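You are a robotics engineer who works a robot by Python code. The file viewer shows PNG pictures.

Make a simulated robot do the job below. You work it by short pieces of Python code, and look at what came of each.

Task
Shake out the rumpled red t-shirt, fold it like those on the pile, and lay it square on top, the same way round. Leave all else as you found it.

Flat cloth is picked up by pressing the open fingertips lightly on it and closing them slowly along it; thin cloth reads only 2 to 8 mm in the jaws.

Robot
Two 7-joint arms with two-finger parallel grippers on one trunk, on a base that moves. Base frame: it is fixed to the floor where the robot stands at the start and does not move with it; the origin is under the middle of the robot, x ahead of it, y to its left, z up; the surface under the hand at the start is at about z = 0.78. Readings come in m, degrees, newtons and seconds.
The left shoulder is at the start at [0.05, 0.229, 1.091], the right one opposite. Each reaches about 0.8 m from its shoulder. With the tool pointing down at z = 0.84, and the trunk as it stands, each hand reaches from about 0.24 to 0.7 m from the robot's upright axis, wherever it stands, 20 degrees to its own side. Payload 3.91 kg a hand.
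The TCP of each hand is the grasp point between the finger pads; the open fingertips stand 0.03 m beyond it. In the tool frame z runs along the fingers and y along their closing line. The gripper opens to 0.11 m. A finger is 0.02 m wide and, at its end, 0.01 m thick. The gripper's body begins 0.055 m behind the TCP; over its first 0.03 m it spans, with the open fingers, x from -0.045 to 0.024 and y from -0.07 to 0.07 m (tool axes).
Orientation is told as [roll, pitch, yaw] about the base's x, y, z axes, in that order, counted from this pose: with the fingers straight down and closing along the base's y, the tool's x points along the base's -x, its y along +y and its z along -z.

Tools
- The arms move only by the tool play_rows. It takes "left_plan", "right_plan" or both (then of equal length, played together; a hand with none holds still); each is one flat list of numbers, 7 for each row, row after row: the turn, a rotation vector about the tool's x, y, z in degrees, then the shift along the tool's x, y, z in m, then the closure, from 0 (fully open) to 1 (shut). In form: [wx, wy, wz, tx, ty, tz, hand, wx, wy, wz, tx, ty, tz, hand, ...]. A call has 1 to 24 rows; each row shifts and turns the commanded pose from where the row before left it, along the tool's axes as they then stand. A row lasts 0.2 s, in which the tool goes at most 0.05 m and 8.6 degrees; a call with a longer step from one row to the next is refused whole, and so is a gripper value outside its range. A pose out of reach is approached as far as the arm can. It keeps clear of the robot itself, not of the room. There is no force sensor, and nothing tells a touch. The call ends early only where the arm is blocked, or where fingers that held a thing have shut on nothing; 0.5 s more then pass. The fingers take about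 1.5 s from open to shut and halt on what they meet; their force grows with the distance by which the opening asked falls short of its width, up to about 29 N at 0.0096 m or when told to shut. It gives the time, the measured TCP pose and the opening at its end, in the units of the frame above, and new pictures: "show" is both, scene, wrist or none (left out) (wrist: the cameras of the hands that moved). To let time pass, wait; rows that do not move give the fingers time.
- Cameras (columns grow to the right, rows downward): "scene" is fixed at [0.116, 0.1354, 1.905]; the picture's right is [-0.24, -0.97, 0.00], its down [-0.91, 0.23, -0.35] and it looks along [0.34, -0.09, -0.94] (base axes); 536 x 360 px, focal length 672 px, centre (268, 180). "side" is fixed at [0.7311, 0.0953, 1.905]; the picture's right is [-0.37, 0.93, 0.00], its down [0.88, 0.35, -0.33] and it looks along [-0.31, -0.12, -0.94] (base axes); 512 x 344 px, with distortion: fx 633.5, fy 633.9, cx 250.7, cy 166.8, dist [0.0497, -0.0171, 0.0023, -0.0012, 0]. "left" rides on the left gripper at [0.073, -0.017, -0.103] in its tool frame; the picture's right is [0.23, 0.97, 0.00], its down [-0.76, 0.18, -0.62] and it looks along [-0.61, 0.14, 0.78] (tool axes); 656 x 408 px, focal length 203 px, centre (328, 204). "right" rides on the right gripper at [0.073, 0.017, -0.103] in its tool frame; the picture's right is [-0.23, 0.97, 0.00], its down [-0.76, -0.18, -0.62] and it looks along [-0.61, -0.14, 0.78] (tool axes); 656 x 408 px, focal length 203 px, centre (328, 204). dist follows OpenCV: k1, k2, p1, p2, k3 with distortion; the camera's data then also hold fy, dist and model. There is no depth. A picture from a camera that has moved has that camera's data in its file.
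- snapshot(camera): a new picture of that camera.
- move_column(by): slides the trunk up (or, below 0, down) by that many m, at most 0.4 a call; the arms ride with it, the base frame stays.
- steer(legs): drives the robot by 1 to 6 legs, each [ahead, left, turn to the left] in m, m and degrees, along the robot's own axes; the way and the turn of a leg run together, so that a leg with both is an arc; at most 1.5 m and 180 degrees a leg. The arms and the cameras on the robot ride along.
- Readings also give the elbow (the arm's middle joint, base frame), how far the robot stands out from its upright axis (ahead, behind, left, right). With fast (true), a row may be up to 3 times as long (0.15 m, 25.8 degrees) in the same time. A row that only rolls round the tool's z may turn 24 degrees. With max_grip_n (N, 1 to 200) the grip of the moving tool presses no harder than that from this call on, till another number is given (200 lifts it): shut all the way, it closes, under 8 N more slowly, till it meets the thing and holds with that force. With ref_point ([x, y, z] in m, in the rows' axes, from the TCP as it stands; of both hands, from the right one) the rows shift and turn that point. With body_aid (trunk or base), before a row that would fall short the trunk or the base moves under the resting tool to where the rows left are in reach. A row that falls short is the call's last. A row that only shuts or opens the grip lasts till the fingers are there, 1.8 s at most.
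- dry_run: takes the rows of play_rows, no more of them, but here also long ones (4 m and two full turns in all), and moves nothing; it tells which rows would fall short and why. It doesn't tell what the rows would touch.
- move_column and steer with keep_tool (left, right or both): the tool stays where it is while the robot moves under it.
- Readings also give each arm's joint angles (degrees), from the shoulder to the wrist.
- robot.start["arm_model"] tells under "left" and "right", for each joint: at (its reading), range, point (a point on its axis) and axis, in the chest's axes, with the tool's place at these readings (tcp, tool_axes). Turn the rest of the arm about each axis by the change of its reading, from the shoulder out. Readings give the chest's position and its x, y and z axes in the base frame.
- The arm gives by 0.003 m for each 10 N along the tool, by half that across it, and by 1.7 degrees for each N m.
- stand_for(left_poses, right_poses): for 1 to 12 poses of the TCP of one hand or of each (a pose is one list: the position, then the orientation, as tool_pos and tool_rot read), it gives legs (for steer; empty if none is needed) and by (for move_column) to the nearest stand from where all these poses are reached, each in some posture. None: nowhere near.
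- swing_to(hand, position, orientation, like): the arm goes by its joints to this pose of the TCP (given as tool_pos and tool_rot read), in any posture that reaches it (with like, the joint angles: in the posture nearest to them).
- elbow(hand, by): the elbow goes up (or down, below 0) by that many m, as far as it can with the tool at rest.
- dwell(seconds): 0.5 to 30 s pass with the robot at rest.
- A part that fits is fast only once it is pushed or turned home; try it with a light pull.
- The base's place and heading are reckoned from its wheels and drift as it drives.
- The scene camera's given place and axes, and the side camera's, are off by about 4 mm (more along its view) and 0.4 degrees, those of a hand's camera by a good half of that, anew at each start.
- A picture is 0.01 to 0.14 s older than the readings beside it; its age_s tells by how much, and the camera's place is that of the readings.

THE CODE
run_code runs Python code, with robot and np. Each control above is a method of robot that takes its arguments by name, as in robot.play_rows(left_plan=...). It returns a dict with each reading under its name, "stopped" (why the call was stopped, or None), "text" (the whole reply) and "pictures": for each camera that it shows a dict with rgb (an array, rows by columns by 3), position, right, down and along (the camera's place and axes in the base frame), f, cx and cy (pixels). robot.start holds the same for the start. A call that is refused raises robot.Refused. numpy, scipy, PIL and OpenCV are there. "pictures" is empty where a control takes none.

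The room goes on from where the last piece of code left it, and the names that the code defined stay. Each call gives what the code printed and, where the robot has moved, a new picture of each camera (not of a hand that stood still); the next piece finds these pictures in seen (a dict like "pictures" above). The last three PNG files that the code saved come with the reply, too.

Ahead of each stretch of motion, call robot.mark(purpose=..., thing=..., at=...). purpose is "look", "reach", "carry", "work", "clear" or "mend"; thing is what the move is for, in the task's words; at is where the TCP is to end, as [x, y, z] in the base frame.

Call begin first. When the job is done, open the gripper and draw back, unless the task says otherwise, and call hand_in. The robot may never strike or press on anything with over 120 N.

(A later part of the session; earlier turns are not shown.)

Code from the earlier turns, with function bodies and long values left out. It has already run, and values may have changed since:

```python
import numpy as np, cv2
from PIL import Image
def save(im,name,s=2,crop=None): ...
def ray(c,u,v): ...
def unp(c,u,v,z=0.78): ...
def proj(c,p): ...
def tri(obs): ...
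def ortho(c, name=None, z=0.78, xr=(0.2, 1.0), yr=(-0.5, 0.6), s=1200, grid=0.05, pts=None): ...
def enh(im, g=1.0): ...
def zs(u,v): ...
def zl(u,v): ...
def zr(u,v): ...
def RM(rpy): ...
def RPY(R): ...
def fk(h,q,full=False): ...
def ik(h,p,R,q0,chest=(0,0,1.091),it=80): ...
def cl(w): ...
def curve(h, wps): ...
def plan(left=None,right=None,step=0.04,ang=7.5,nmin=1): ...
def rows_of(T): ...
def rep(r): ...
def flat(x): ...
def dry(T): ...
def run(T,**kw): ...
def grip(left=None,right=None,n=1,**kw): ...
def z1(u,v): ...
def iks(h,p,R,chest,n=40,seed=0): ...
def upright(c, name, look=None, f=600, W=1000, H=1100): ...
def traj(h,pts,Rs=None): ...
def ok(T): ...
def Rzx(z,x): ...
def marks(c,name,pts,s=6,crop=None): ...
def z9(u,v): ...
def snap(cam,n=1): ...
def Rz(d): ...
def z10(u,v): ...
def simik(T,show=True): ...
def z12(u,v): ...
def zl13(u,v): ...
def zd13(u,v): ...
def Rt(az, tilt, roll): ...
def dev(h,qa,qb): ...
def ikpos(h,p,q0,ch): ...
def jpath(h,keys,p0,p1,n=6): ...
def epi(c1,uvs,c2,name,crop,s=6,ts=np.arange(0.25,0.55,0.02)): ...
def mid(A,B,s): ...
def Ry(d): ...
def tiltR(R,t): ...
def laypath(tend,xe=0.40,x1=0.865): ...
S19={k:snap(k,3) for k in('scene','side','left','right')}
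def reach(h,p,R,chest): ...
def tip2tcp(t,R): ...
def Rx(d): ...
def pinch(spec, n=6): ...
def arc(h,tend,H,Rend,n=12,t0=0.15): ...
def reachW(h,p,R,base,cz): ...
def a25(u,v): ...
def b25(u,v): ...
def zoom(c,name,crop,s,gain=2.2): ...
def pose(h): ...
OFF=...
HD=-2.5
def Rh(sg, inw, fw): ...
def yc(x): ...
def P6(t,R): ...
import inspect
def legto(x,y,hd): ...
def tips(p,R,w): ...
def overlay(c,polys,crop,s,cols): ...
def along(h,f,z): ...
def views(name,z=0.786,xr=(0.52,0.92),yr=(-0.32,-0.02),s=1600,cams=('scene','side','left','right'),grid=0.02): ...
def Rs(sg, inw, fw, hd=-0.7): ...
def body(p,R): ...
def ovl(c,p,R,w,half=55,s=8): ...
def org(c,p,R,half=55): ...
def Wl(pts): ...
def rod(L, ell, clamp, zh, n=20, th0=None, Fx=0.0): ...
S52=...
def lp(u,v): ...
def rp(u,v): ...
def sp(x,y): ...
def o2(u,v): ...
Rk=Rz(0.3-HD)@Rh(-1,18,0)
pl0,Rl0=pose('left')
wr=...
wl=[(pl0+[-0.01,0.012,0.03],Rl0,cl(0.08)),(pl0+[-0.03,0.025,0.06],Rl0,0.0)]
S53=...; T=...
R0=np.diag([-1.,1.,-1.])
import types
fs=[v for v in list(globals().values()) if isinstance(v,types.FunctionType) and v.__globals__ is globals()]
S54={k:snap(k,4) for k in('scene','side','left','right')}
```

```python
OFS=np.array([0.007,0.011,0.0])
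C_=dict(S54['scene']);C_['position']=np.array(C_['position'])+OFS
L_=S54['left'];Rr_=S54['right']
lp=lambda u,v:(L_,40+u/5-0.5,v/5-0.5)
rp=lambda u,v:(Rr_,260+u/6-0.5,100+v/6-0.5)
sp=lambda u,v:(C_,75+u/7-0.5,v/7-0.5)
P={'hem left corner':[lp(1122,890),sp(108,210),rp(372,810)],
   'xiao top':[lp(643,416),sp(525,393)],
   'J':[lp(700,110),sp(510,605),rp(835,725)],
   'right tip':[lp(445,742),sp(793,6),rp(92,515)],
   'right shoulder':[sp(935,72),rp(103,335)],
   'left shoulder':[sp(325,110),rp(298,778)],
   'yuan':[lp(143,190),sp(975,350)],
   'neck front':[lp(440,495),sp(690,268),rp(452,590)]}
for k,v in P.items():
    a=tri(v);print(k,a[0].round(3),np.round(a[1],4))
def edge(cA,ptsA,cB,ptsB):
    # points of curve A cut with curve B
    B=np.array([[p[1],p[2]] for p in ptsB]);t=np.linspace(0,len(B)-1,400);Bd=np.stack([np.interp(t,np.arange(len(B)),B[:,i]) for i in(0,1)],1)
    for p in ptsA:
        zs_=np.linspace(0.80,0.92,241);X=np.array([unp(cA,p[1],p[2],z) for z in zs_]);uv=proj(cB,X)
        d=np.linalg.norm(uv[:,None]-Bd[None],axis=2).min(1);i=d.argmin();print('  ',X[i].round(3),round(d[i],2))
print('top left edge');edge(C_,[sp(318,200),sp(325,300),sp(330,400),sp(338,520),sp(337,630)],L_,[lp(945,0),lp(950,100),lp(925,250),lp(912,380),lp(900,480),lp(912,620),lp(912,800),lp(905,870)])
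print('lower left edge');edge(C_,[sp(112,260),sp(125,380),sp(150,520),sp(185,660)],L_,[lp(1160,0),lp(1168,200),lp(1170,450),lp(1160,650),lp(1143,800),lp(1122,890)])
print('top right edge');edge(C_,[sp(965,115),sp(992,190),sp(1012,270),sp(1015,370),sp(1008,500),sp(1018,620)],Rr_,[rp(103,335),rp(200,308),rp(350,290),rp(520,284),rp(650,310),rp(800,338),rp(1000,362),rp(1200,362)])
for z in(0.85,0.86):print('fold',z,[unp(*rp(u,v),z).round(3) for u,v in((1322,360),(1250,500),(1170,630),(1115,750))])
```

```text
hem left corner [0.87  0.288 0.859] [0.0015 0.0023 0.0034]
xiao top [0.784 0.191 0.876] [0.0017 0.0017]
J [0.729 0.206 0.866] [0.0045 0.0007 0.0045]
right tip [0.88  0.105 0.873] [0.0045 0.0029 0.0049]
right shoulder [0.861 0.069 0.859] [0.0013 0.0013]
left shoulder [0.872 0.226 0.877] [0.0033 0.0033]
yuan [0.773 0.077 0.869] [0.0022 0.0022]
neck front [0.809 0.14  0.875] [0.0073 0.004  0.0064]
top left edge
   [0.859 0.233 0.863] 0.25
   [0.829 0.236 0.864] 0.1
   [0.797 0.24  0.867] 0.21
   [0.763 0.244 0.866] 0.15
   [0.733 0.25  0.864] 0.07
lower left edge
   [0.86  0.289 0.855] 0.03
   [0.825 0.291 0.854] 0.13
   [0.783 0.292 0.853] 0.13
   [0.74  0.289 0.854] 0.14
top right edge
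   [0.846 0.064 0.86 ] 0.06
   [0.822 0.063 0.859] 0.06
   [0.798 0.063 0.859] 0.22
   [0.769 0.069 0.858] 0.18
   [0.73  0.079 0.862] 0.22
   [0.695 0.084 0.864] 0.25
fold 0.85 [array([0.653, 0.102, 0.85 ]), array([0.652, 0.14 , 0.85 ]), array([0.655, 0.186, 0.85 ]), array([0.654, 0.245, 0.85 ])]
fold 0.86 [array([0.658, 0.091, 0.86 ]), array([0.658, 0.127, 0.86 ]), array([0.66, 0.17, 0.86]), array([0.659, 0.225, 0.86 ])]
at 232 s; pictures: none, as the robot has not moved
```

```python
ML=Rs(1,3,0,0.3);MR=Rs(-1,45,0,0.3)
gl=np.array([0.832,0.2245,0.8575]);gr=np.array([0.822,0.083,0.856])
pa,Ra_=pose('left');pb,Rb_=pose('right')
T=plan(left=[(tip2tcp([0.815,0.29,0.925],mid(Ra_,ML,0.5)),mid(Ra_,ML,0.5),cl(0.06)),(tip2tcp(gl+[0,0,0.04],ML),ML,cl(0.036))],
       right=[(tip2tcp([0.805,0.025,0.905],mid(Rb_,MR,0.55)),mid(Rb_,MR,0.55),cl(0.04)),(tip2tcp(gr-0.04*MR[:,2],MR),MR,cl(0.04))],step=0.025,ang=8.3)
print(RPY(ML).round(1),RPY(MR).round(1))
for h in T:print(h,'lowest tip z',min(tips(p,R,0.06)[...,2].min() for p,R in zip(*T[h][:2])).round(3))
robot.mark(purpose='mend',thing='top half of the red t-shirt, dragged to the right: take both shoulders',at=[float(x) for x in tip2tcp(gr,MR)])
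if ok(T):
    simik(T);r=run(T)
    S55={k:snap(k,3) for k in('scene','left','right')}
    ims=[]
    for h,G,Rg,w in(('left',gl,ML,0.036),('right',gr,MR,0.04)):
        p,R_=pose(h)
        ims.append(overlay(S55[h],[tips(p,R_,w),tips(tip2tcp(G,Rg),Rg,w)],(230,40,420,240),5,[(0,255,0),(255,255,0)]))
    Image.fromarray(np.hstack(ims)).save('a_t.png')
```

```text
[-3.  -0.   0.3] [45.   0.   0.3]
left lowest tip z 0.895
right lowest tip z 0.856
12 rows: every row is in reach
left (array([ 89.,  36., -84.,  72.,  98., -88.,  36.]), 0.0)
left (array([ 89.,  31., -85.,  69.,  97., -88.,  39.]), 0.0)
left (array([ 89.,  26., -85.,  65.,  96., -87.,  40.]), 0.0)
left (array([ 90.,  21., -86.,  61.,  94., -87.,  41.]), 0.0)
left (array([ 90.,  15., -87.,  55.,  93., -87.,  41.]), 0.0)
left (array([ 89.,   8., -89.,  49.,  92., -87.,  40.]), 0.0)
left (array([ 89.,   2., -90.,  41.,  91., -87.,  39.]), 0.0)
left (array([ 89.,   2., -90.,  41.,  91., -87.,  39.]), 0.0)
right (array([ 89.,  43., -90.,  89.,  92., -67., -45.]), 0.0)
right (array([ 88.,  41., -89.,  82.,  99., -70., -38.]), 0.0)
right (array([ 86.,  39., -88.,  74., 106., -73., -30.]), 0.0)
right (array([ 85.,  38., -87.,  68., 111., -74., -21.]), 0.0)
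right (array([ 83.,  36., -86.,  62., 117., -75., -11.]), 0.0)
right (array([ 80.,  34., -85.,  57., 122., -74.,  -1.]), 0.0)
right (array([ 78.,  33., -84.,  55., 126., -70.,  11.]), 0.0)
right (array([ 78.,  33., -84.,  55., 126., -70.,  11.]), 0.0)
t 234.9 stopped None base [0.2257, 0.1895, -1.3] chest [0.2251, 0.1885, 1.1309]
  left [0.8333, 0.2262, 0.9272] [-3.1, 0.0, 0.6] w 0.0356 q [88.1, 5.0, -88.8, 43.8, 90.3, -87.3, 40.8]
  right [0.8229, 0.0337, 0.9052] [45.2, 0.1, 0.3] w 0.0392 q [77.0, 30.0, -81.7, 52.2, 124.6, -71.9, 10.5]
  err left [ 0.0013  0.0001 -0.0003]
  err right [ 0.0006  0.0002 -0.0003]
at 235 s; pictures: scene, right, left, side, a_t.png
```

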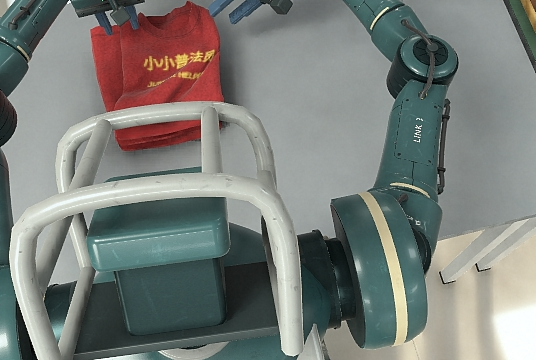

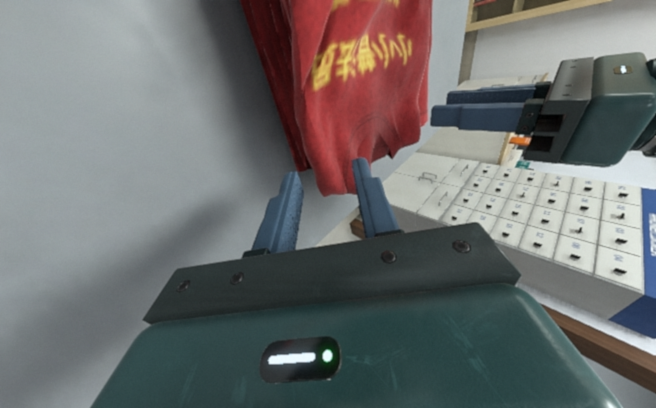

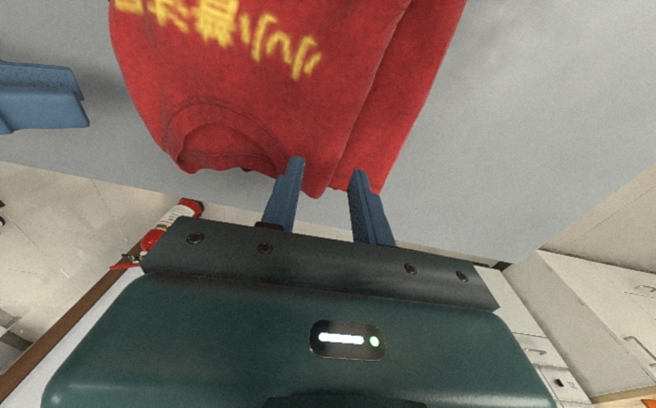

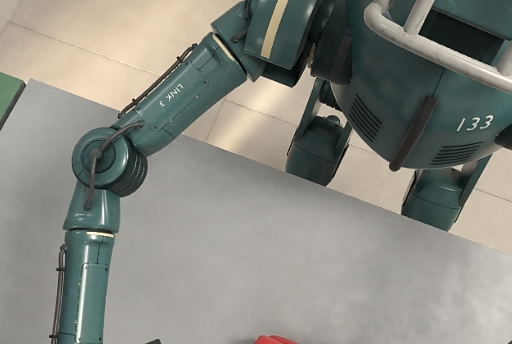

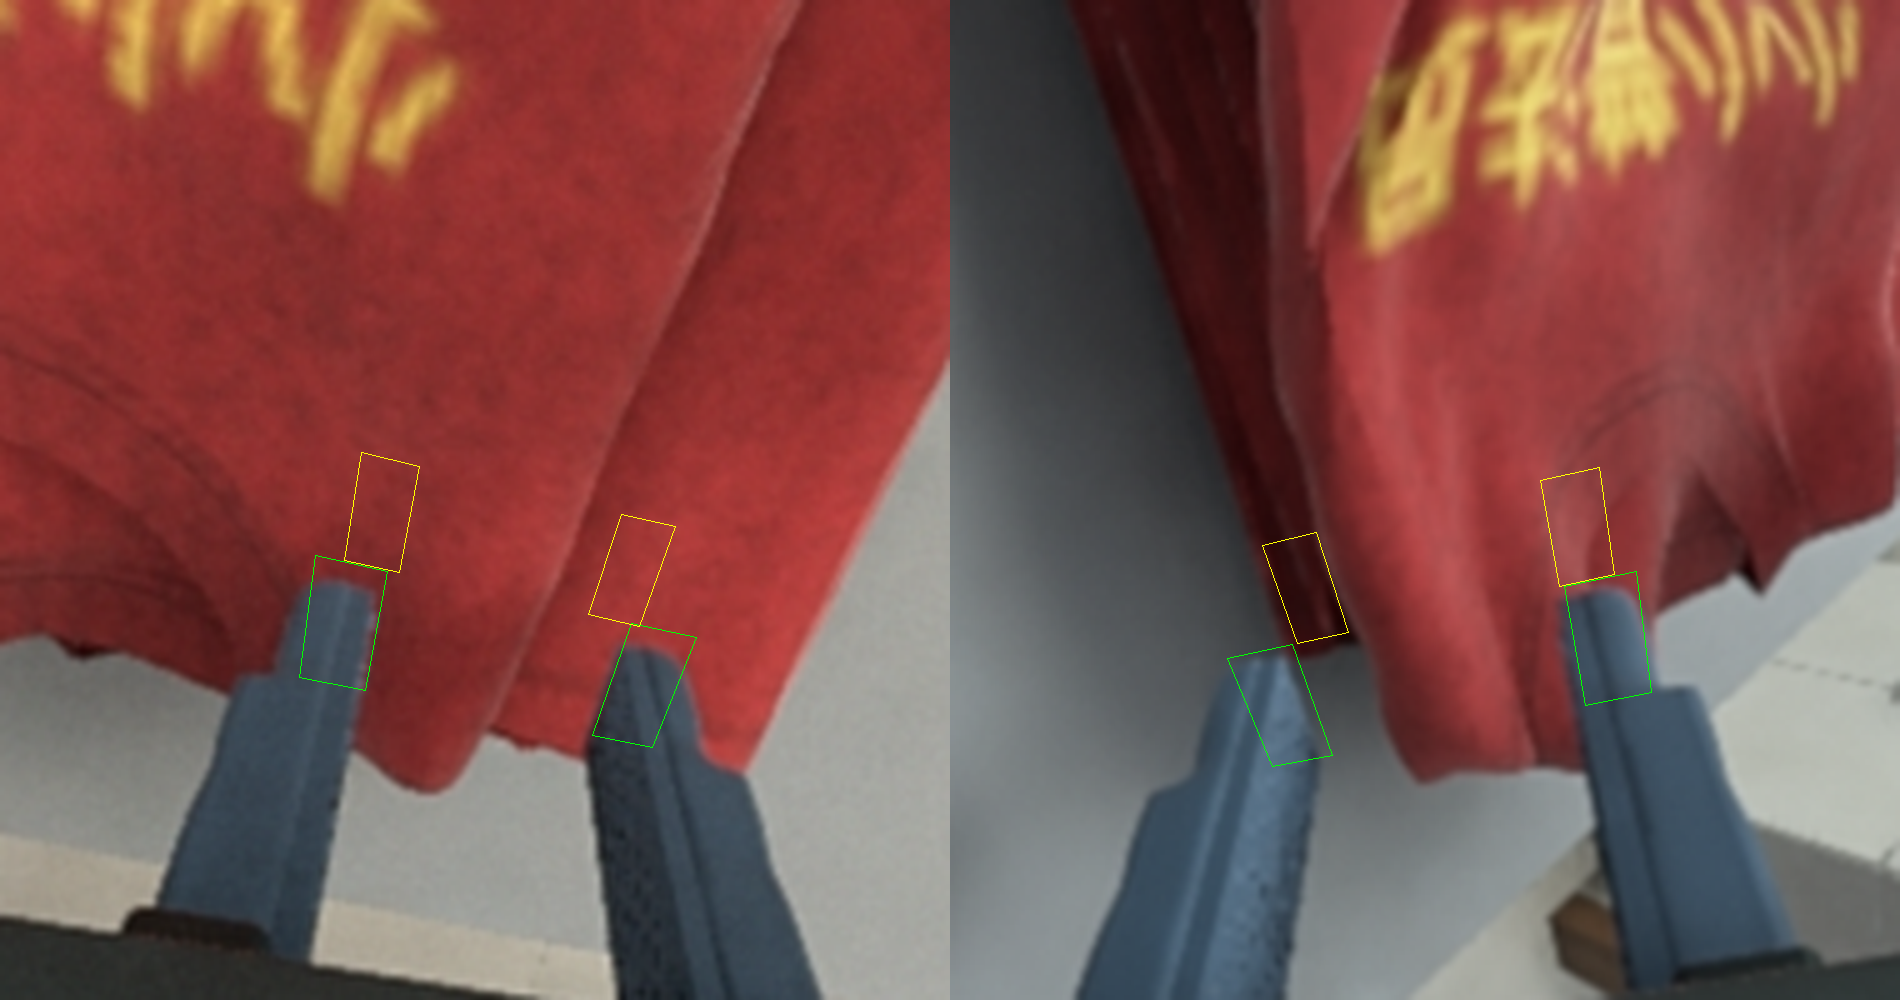

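```python
gl=np.array([0.831,0.2228,0.857]);gr=np.array([0.822,0.0815,0.8545])
pl=tip2tcp(gl,ML);pr=tip2tcp(gr,MR)
T=plan(left=[(pl+[0,0,0.02],ML,cl(0.036)),(pl,ML,cl(0.036))],right=[(pr-0.02*MR[:,2],MR,cl(0.04)),(pr,MR,cl(0.04))],step=0.011)
if ok(T):
    r=run(T)
    OFF['left']=np.array([0,0,pl[2]-r['left_tool_pos'][2]])
    S56={k:snap(k,3) for k in('scene','left','right')}
    Image.fromarray(np.hstack([overlay(S56[h],[],(240,70,420,250),5,[]) for h in('left','right')])).save('a_t.png')
```

```text
4 rows: every row is in reach
t 236.2 stopped None base [0.2258, 0.1894, -1.3] chest [0.225, 0.1885, 1.1311]
  left [0.8307, 0.2246, 0.8869] [-2.9, -0.1, 0.3] w 0.0356 q [84.2, 4.6, -89.5, 43.4, 88.2, -83.9, 40.5]
  right [0.822, 0.0602, 0.8753] [45.2, 0.1, 0.3] w 0.0392 q [75.2, 26.8, -84.4, 50.9, 125.6, -67.7, 9.5]
  err left [-0.0003  0.0002 -0.0001]
  err right [-0.0001 -0.0001 -0.0004]
at 236 s; pictures: scene, right, left, side, a_t.png
```

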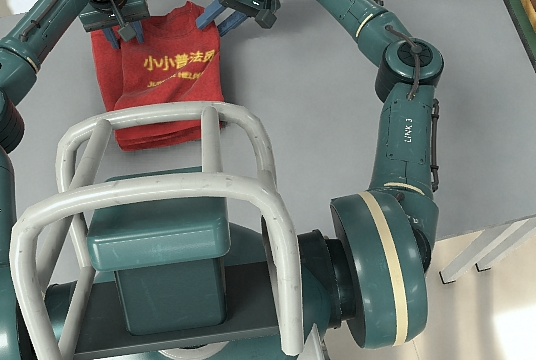

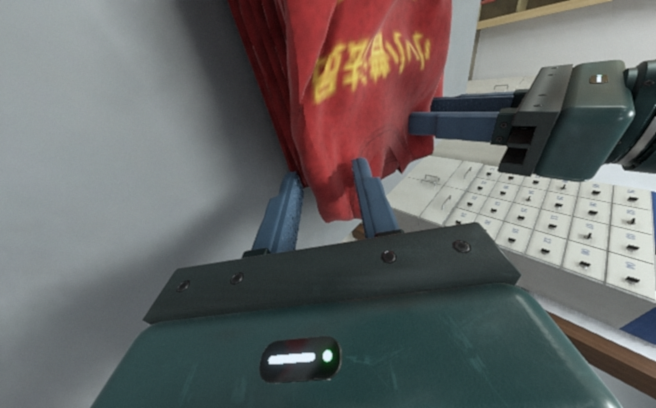

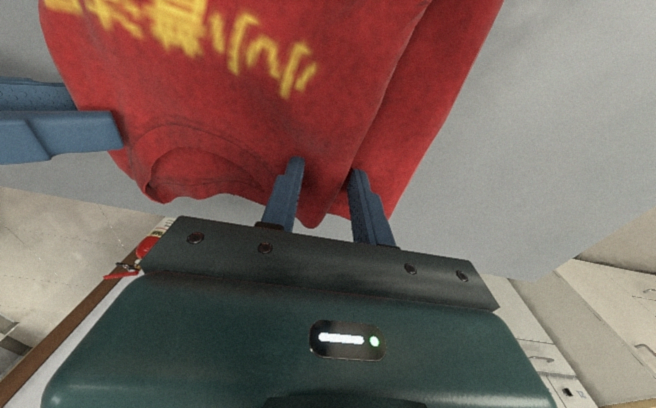

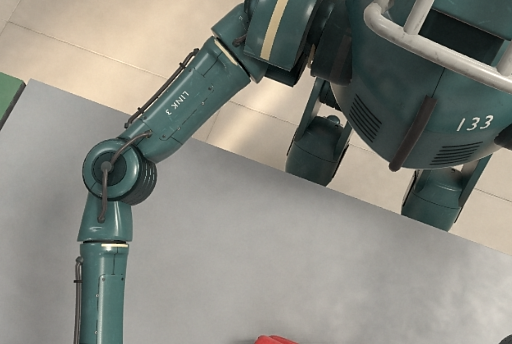

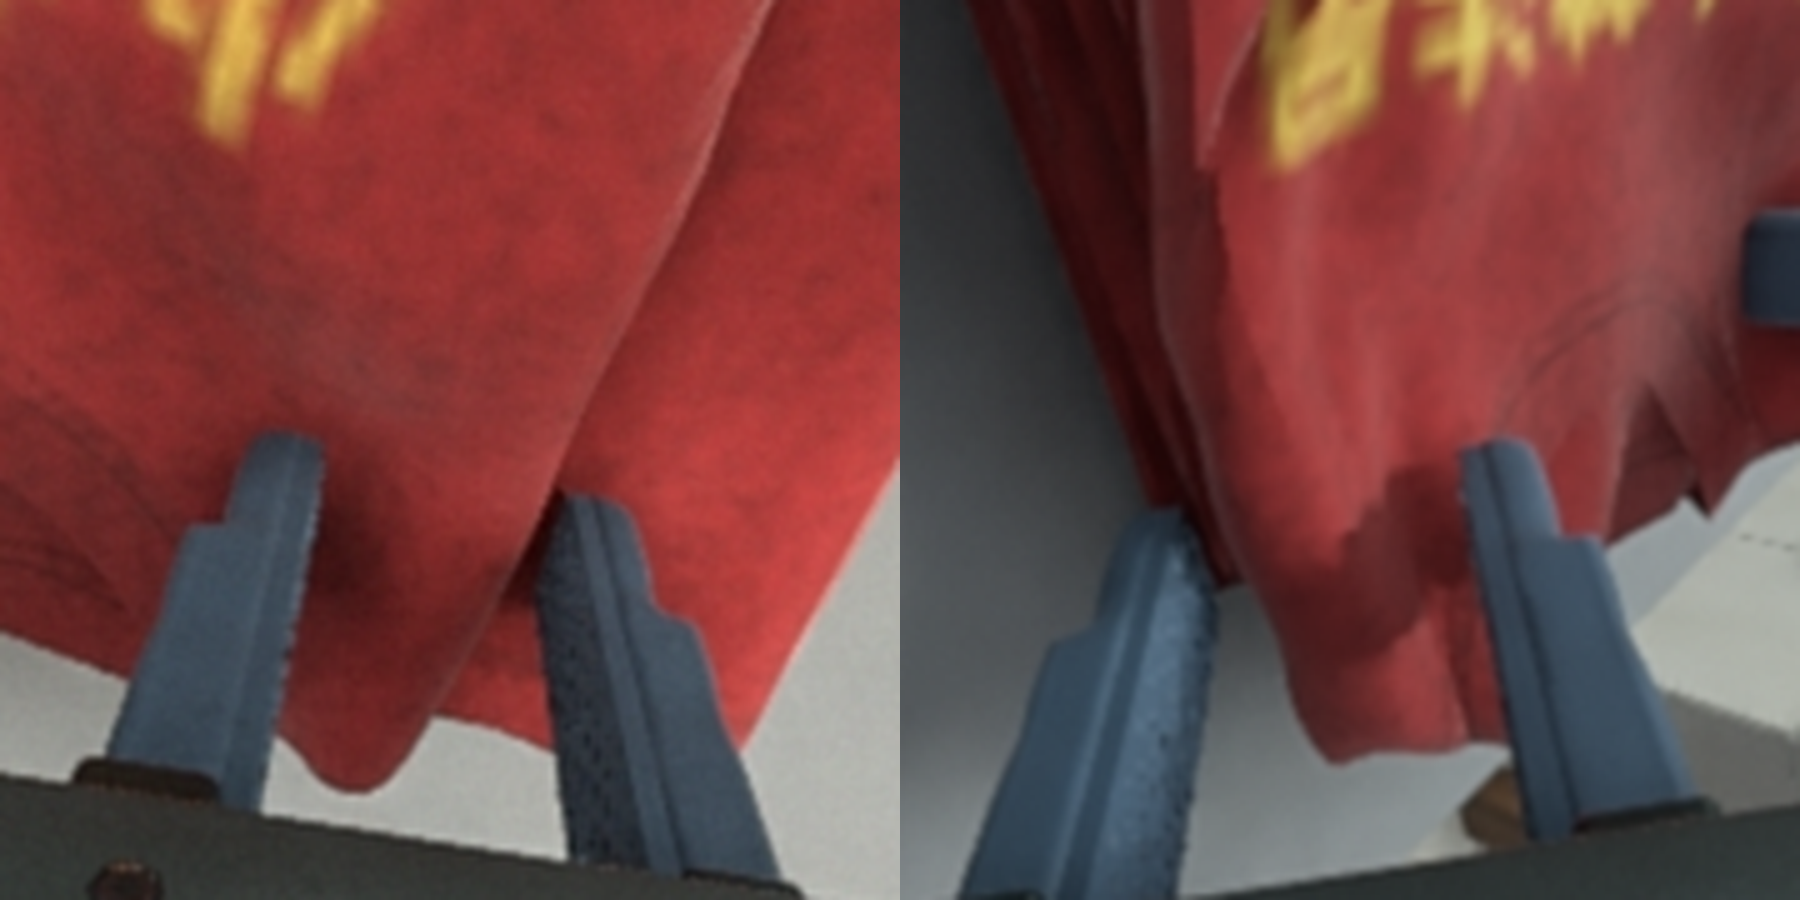

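```python
OFF['left']=np.zeros(3)
r=pinch({'left':(np.array([0,-0.013,0.001]),-0.0025),'right':(np.array([0,0.004,0.005]),0.0)},n=7)
S57={k:snap(k,3) for k in('scene','left','right')}
Image.fromarray(np.hstack([overlay(S57[h],[],(240,70,420,250),5,[]) for h in('left','right')])).save('a_t.png')
```

```text
t 238.4 stopped None base [0.2258, 0.1894, -1.3] chest [0.225, 0.1885, 1.131]
  left [0.8313, 0.2116, 0.8853] [-2.9, 0.0, 0.3] w 0.0081 q [84.0, 1.8, -89.2, 40.3, 87.9, -83.9, 40.1]
  right [0.8217, 0.0639, 0.8801] [44.8, 0.1, 0.3] w 0.0036 q [75.8, 26.7, -84.5, 51.6, 125.1, -67.7, 10.8]
  err left [ 0.0006  0.     -0.0001]
  err right [-0.0003 -0.0003 -0.0002]
at 238 s; pictures: scene, right, left, side, a_t.png
```

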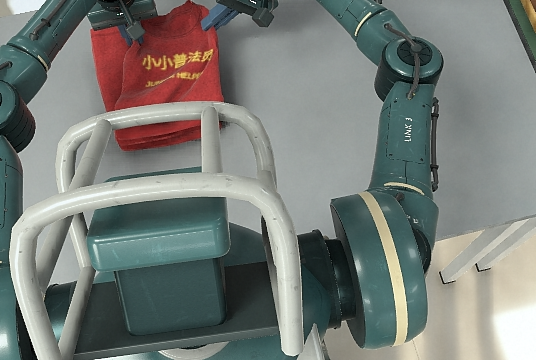

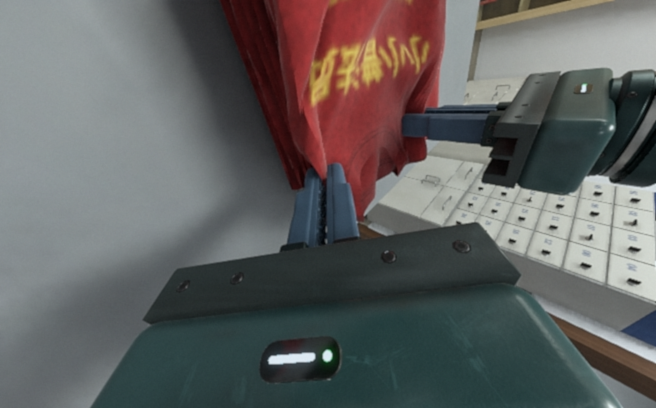

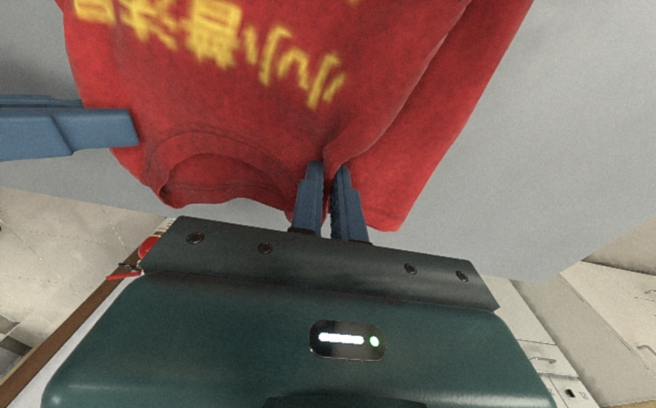

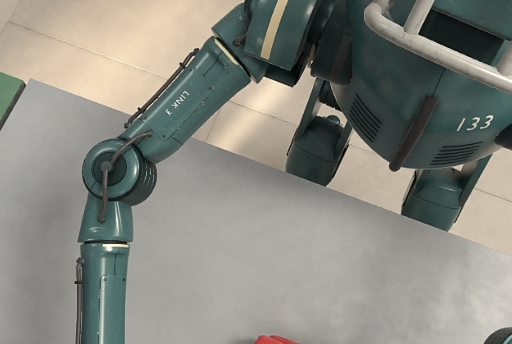

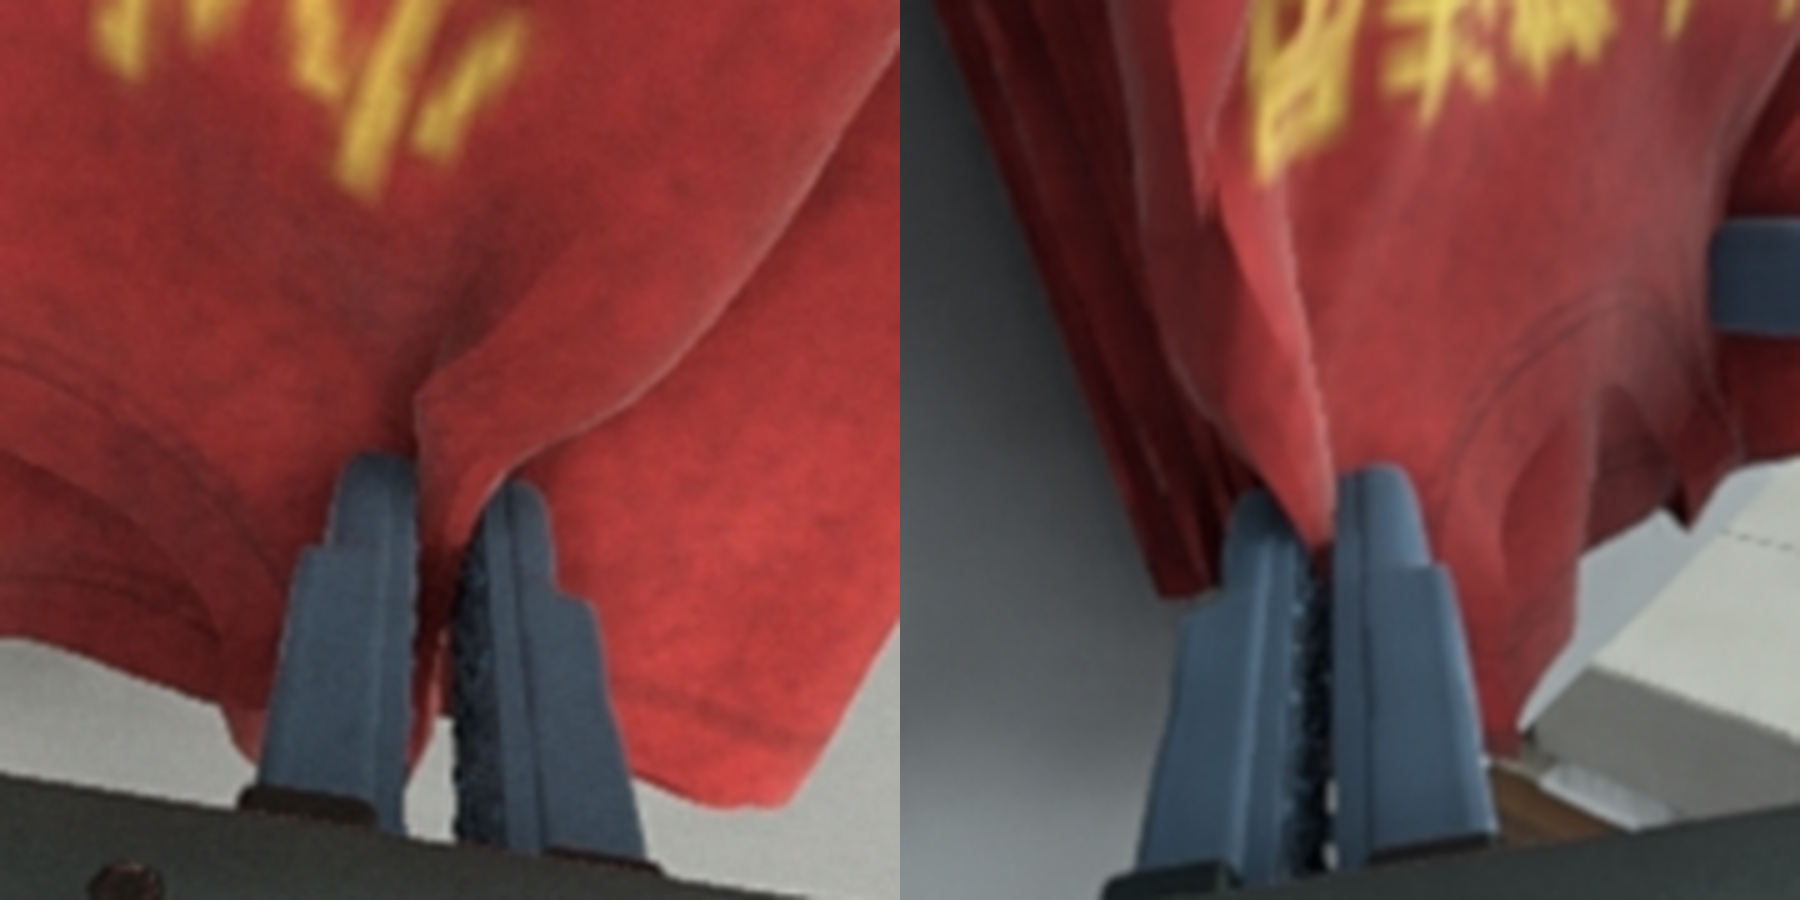

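```python
ML2=Rs(1,8,8,0.3);MR2=Rs(-1,40,8,0.3)
T=plan(left=[(tip2tcp([0.828,0.213,0.878],ML),ML,1.0),(tip2tcp([0.817,0.234,0.905],mid(ML,ML2,0.6)),mid(ML,ML2,0.6),1.0),(tip2tcp([0.806,0.254,0.915],ML2),ML2,1.0)],
       right=[(tip2tcp([0.820,0.087,0.881],MR),MR,1.0),(tip2tcp([0.813,0.105,0.906],mid(MR,MR2,0.6)),mid(MR,MR2,0.6),1.0),(tip2tcp([0.806,0.122,0.915],MR2),MR2,1.0)],step=0.012)
robot.mark(purpose='mend',thing='top half of the red t-shirt: lay it square again',at=[0.826,0.10,0.888])
if ok(T):
    r=run(T)
    S58={k:snap(k,3) for k in('scene','left','right')}
    A=ortho(S58['scene'],None,z=0.86,xr=(0.58,0.92),yr=(0.04,0.32),s=2600,grid=0.02)
    B=ortho(S52['scene'],None,z=0.86,xr=(0.58,0.92),yr=(0.04,0.32),s=2600,grid=0.02)
    Image.fromarray(np.hstack([np.array(A),np.array(B)])).save('a_o.png')
    Image.fromarray(np.hstack([overlay(S58[h],[],(180,0,480,250),3,[]) for h in('left','right')])).save('a_t.png')
```

```text
8 rows: every row is in reach
t 240.5 stopped None base [0.2258, 0.1894, -1.3] chest [0.2251, 0.1884, 1.1305]
  left [0.8011, 0.2576, 0.9449] [-8.0, -8.1, 0.3] w 0.0081 q [89.3, 22.8, -88.7, 74.1, 87.5, -79.6, 52.6]
  right [0.8026, 0.1031, 0.9382] [40.3, -8.2, 0.4] w 0.0036 q [82.9, 31.5, -87.1, 72.1, 115.3, -58.4, 26.2]
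  err left [-0.0007 -0.0006  0.0005]
  err right [-0.0003  0.0004  0.0004]
at 241 s; pictures: scene, right, left, side, a_o.png, a_t.png
```

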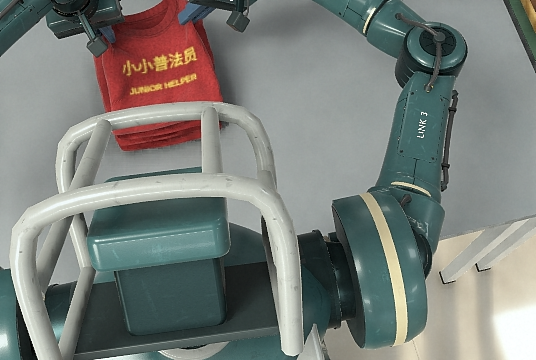

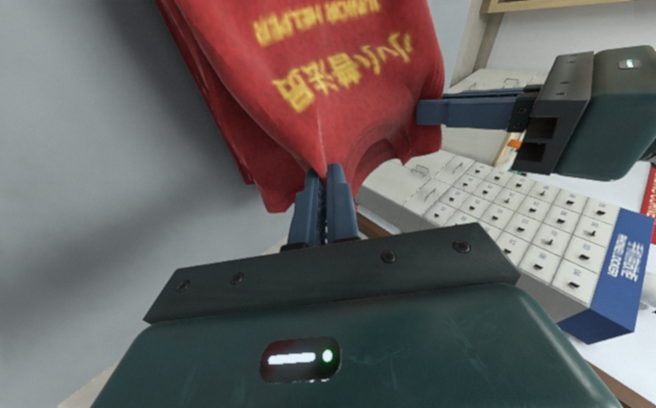

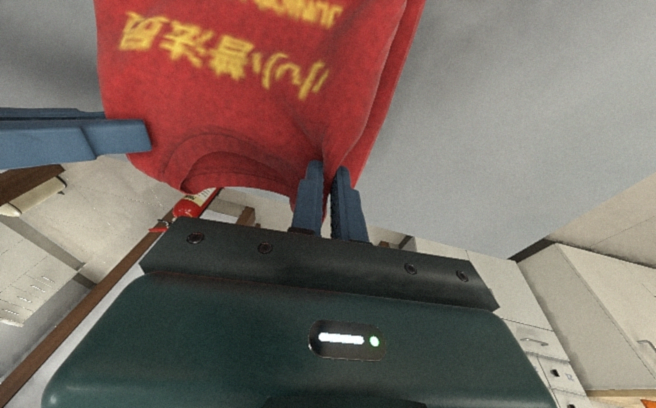

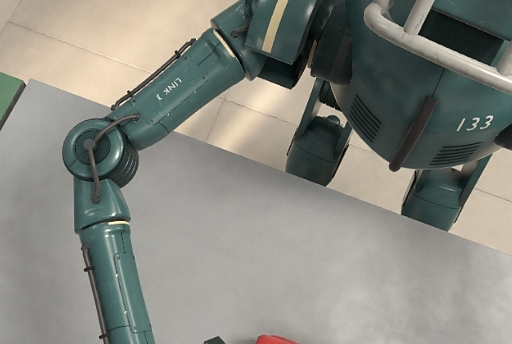

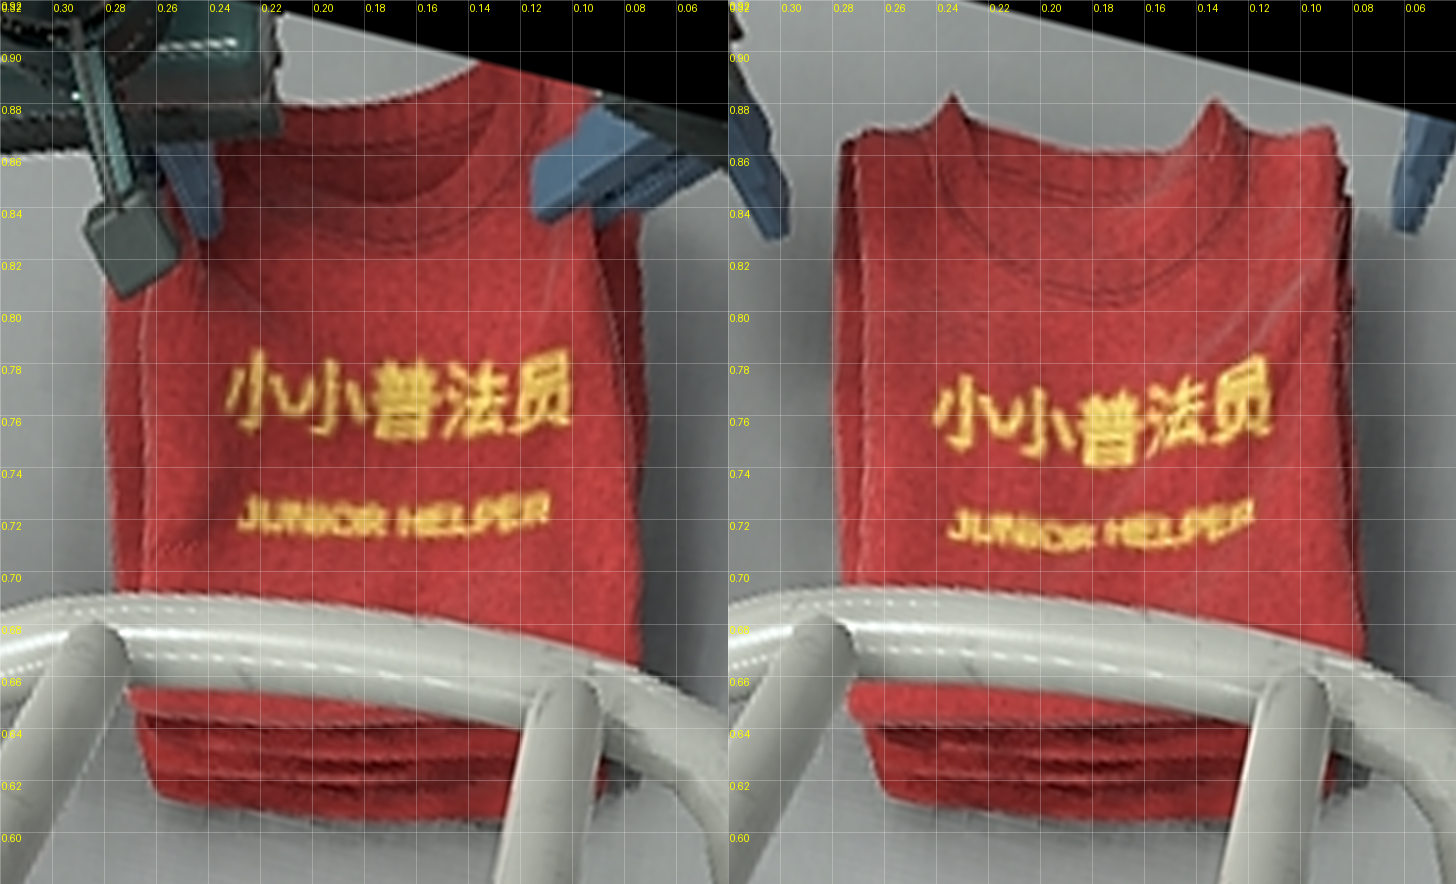

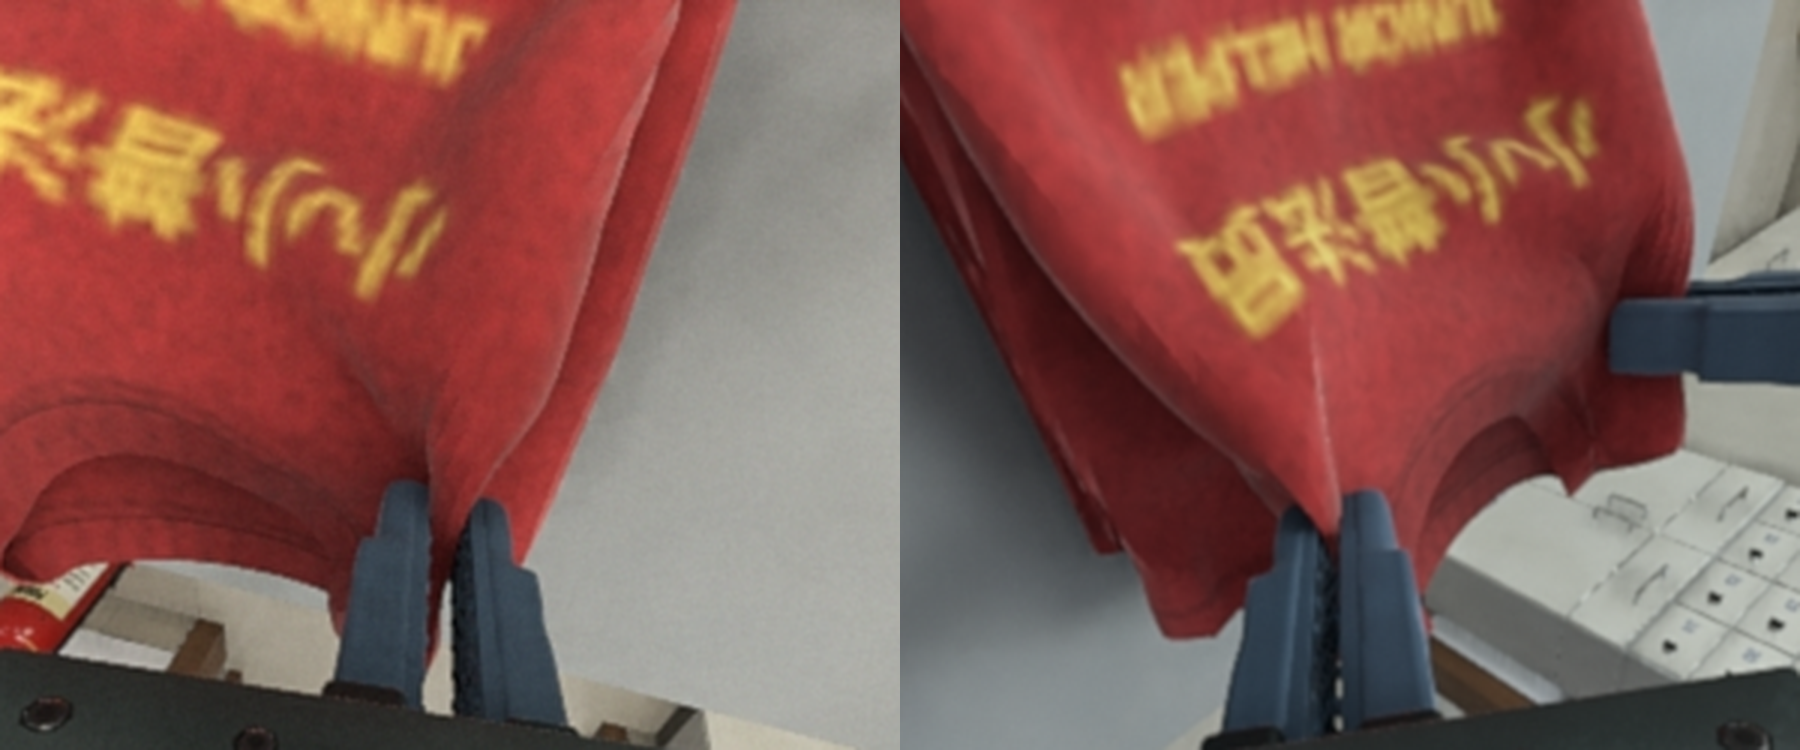

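```python
ML3=Rs(1,8,0,0.3);MR3=Rs(-1,45,0,0.3)
T=plan(left=[(tip2tcp([0.816,0.260,0.888],mid(ML2,ML3,0.6)),mid(ML2,ML3,0.6),1.0),(tip2tcp([0.820,0.261,0.862],ML3),ML3,1.0)],
       right=[(tip2tcp([0.816,0.128,0.892],mid(MR2,MR3,0.6)),mid(MR2,MR3,0.6),1.0),(tip2tcp([0.820,0.128,0.869],MR3),MR3,1.0)],step=0.011)
if ok(T):
    r=run(T)
    S59={k:snap(k,3) for k in('scene','left','right')}
    A=ortho(S59['scene'],None,z=0.86,xr=(0.58,0.92),yr=(0.04,0.32),s=2600,grid=0.02)
    B=ortho(S52['scene'],None,z=0.86,xr=(0.58,0.92),yr=(0.04,0.32),s=2600,grid=0.02)
    Image.fromarray(np.hstack([np.array(A),np.array(B)])).save('a_o.png')
    Image.fromarray(np.hstack([overlay(S59[h],[],(180,0,480,250),3,[]) for h in('left','right')])).save('a_t.png')
```

```text
6 rows: every row is in reach
t 242.2 stopped None base [0.2258, 0.1894, -1.3] chest [0.2248, 0.1885, 1.1316]
  left [0.8199, 0.2649, 0.8914] [-8.2, -0.2, 0.2] w 0.0081 q [83.7, 16.6, -88.3, 57.1, 91.0, -81.0, 41.5]
  right [0.8202, 0.1067, 0.8902] [45.0, 0.1, 0.2] w 0.0036 q [76.8, 23.4, -85.1, 53.7, 123.8, -64.7, 15.8]
  err left [-0.0001 -0.0003 -0.0003]
  err right [ 0.0001 -0.0001 -0.    ]
at 242 s; pictures: scene, right, left, side, a_o.png, a_t.png
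```

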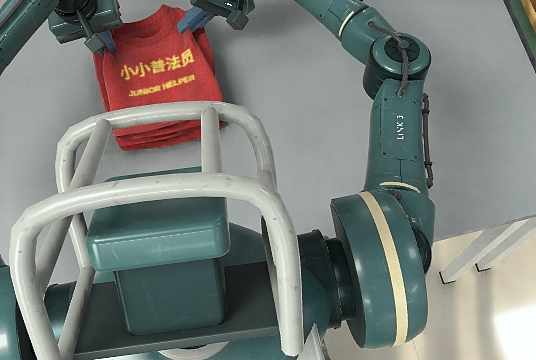

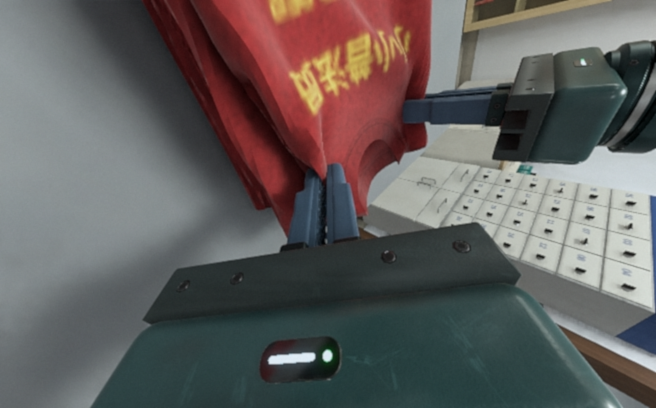

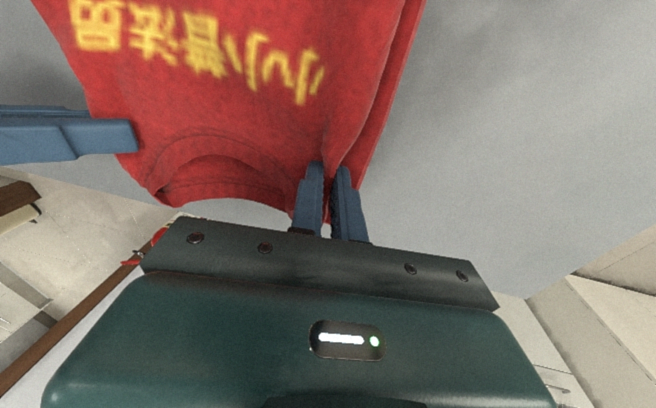

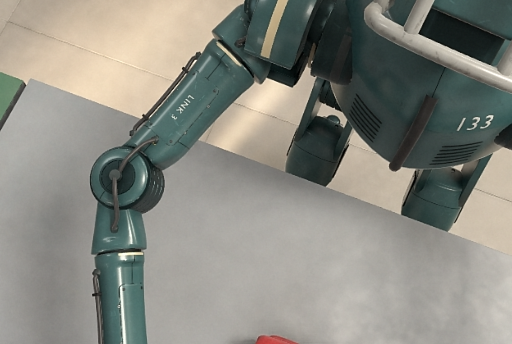

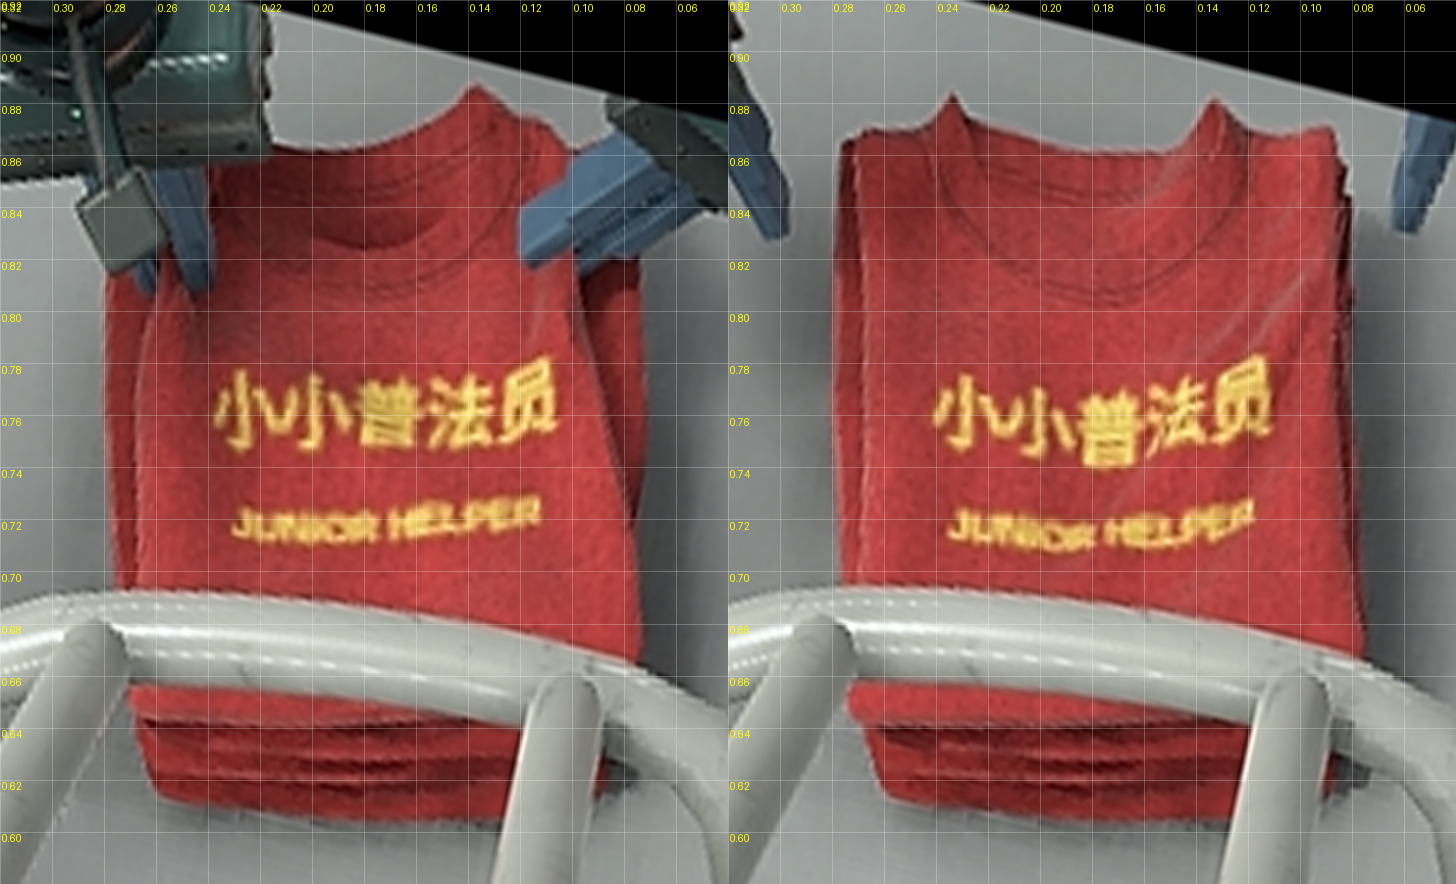

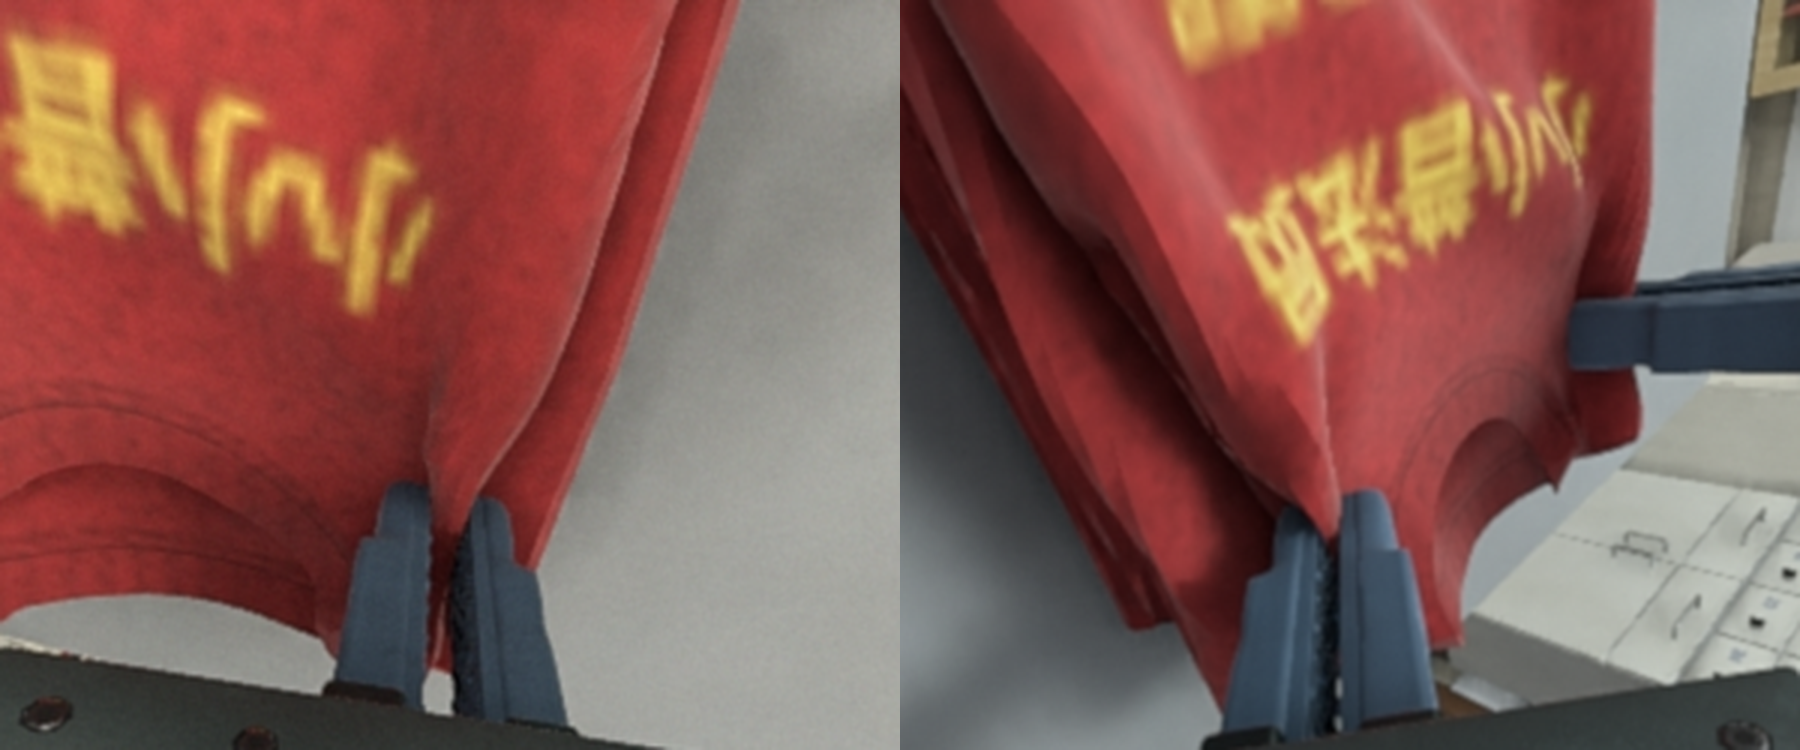

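```python
robot.mark(purpose='clear',thing='folded red t-shirt on the pile',at=[0.82,0.05,0.893])
up=MR3[:,1]*np.sign(MR3[2,1])
tr=np.array([0.820,0.128,0.869])+up*0.007
T=plan(left=[(tip2tcp([0.820,0.277,0.865],ML3),ML3,cl(0.04)),(tip2tcp([0.820,0.281,0.870],ML3),ML3,cl(0.044)),(tip2tcp([0.820,0.283,0.880],ML3),ML3,cl(0.046))],
       right=[(tip2tcp(tr,MR3),MR3,cl(0.022)),(tip2tcp(tr+[0,-0.022,-0.001],MR3),MR3,cl(0.024)),(tip2tcp(tr+[0,-0.05,0.0],MR3),MR3,cl(0.024))],step=0.005)
print([len(T[h][0]) for h in T],RPY(T['left'][1][0]).round(1),RPY(T['right'][1][0]).round(1))
if ok(T):
    r=run(T)
    S60={k:snap(k,3) for k in('scene','left','right')}
    A=ortho(S60['scene'],None,z=0.86,xr=(0.58,0.92),yr=(0.04,0.32),s=2600,grid=0.02)
    B=ortho(S19['scene'],None,z=0.835,xr=(0.58,0.92),yr=(0.04,0.32),s=2600,grid=0.02)
    Image.fromarray(np.hstack([np.array(A),np.array(B)])).save('a_o.png')
    Image.fromarray(np.hstack([overlay(S60[h],[],(180,0,480,250),3,[]) for h in('left','right')])).save('a_t.png')
```

```text
[15, 15] [-8.2 -0.2  0.2] [45.   0.1  0.2]
14 rows: every row is in reach
t 245.6 stopped None base [0.2258, 0.1894, -1.3] chest [0.225, 0.1887, 1.1325]
  left [0.8201, 0.2878, 0.9096] [-7.8, 0.1, 0.2] w 0.0468 q [85.7, 19.8, -88.7, 59.1, 92.6, -82.8, 40.5]
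  right [0.8204, 0.0614, 0.8949] [44.9, 0.2, 0.1] w 0.0249 q [76.3, 27.9, -83.0, 53.6, 123.9, -68.5, 12.7]
  err left [ 0.0001  0.0006 -0.0001]
  err right [ 0.0003 -0.0003 -0.0003]
at 246 s; pictures: scene, right, left, side, a_o.png, a_t.png
```

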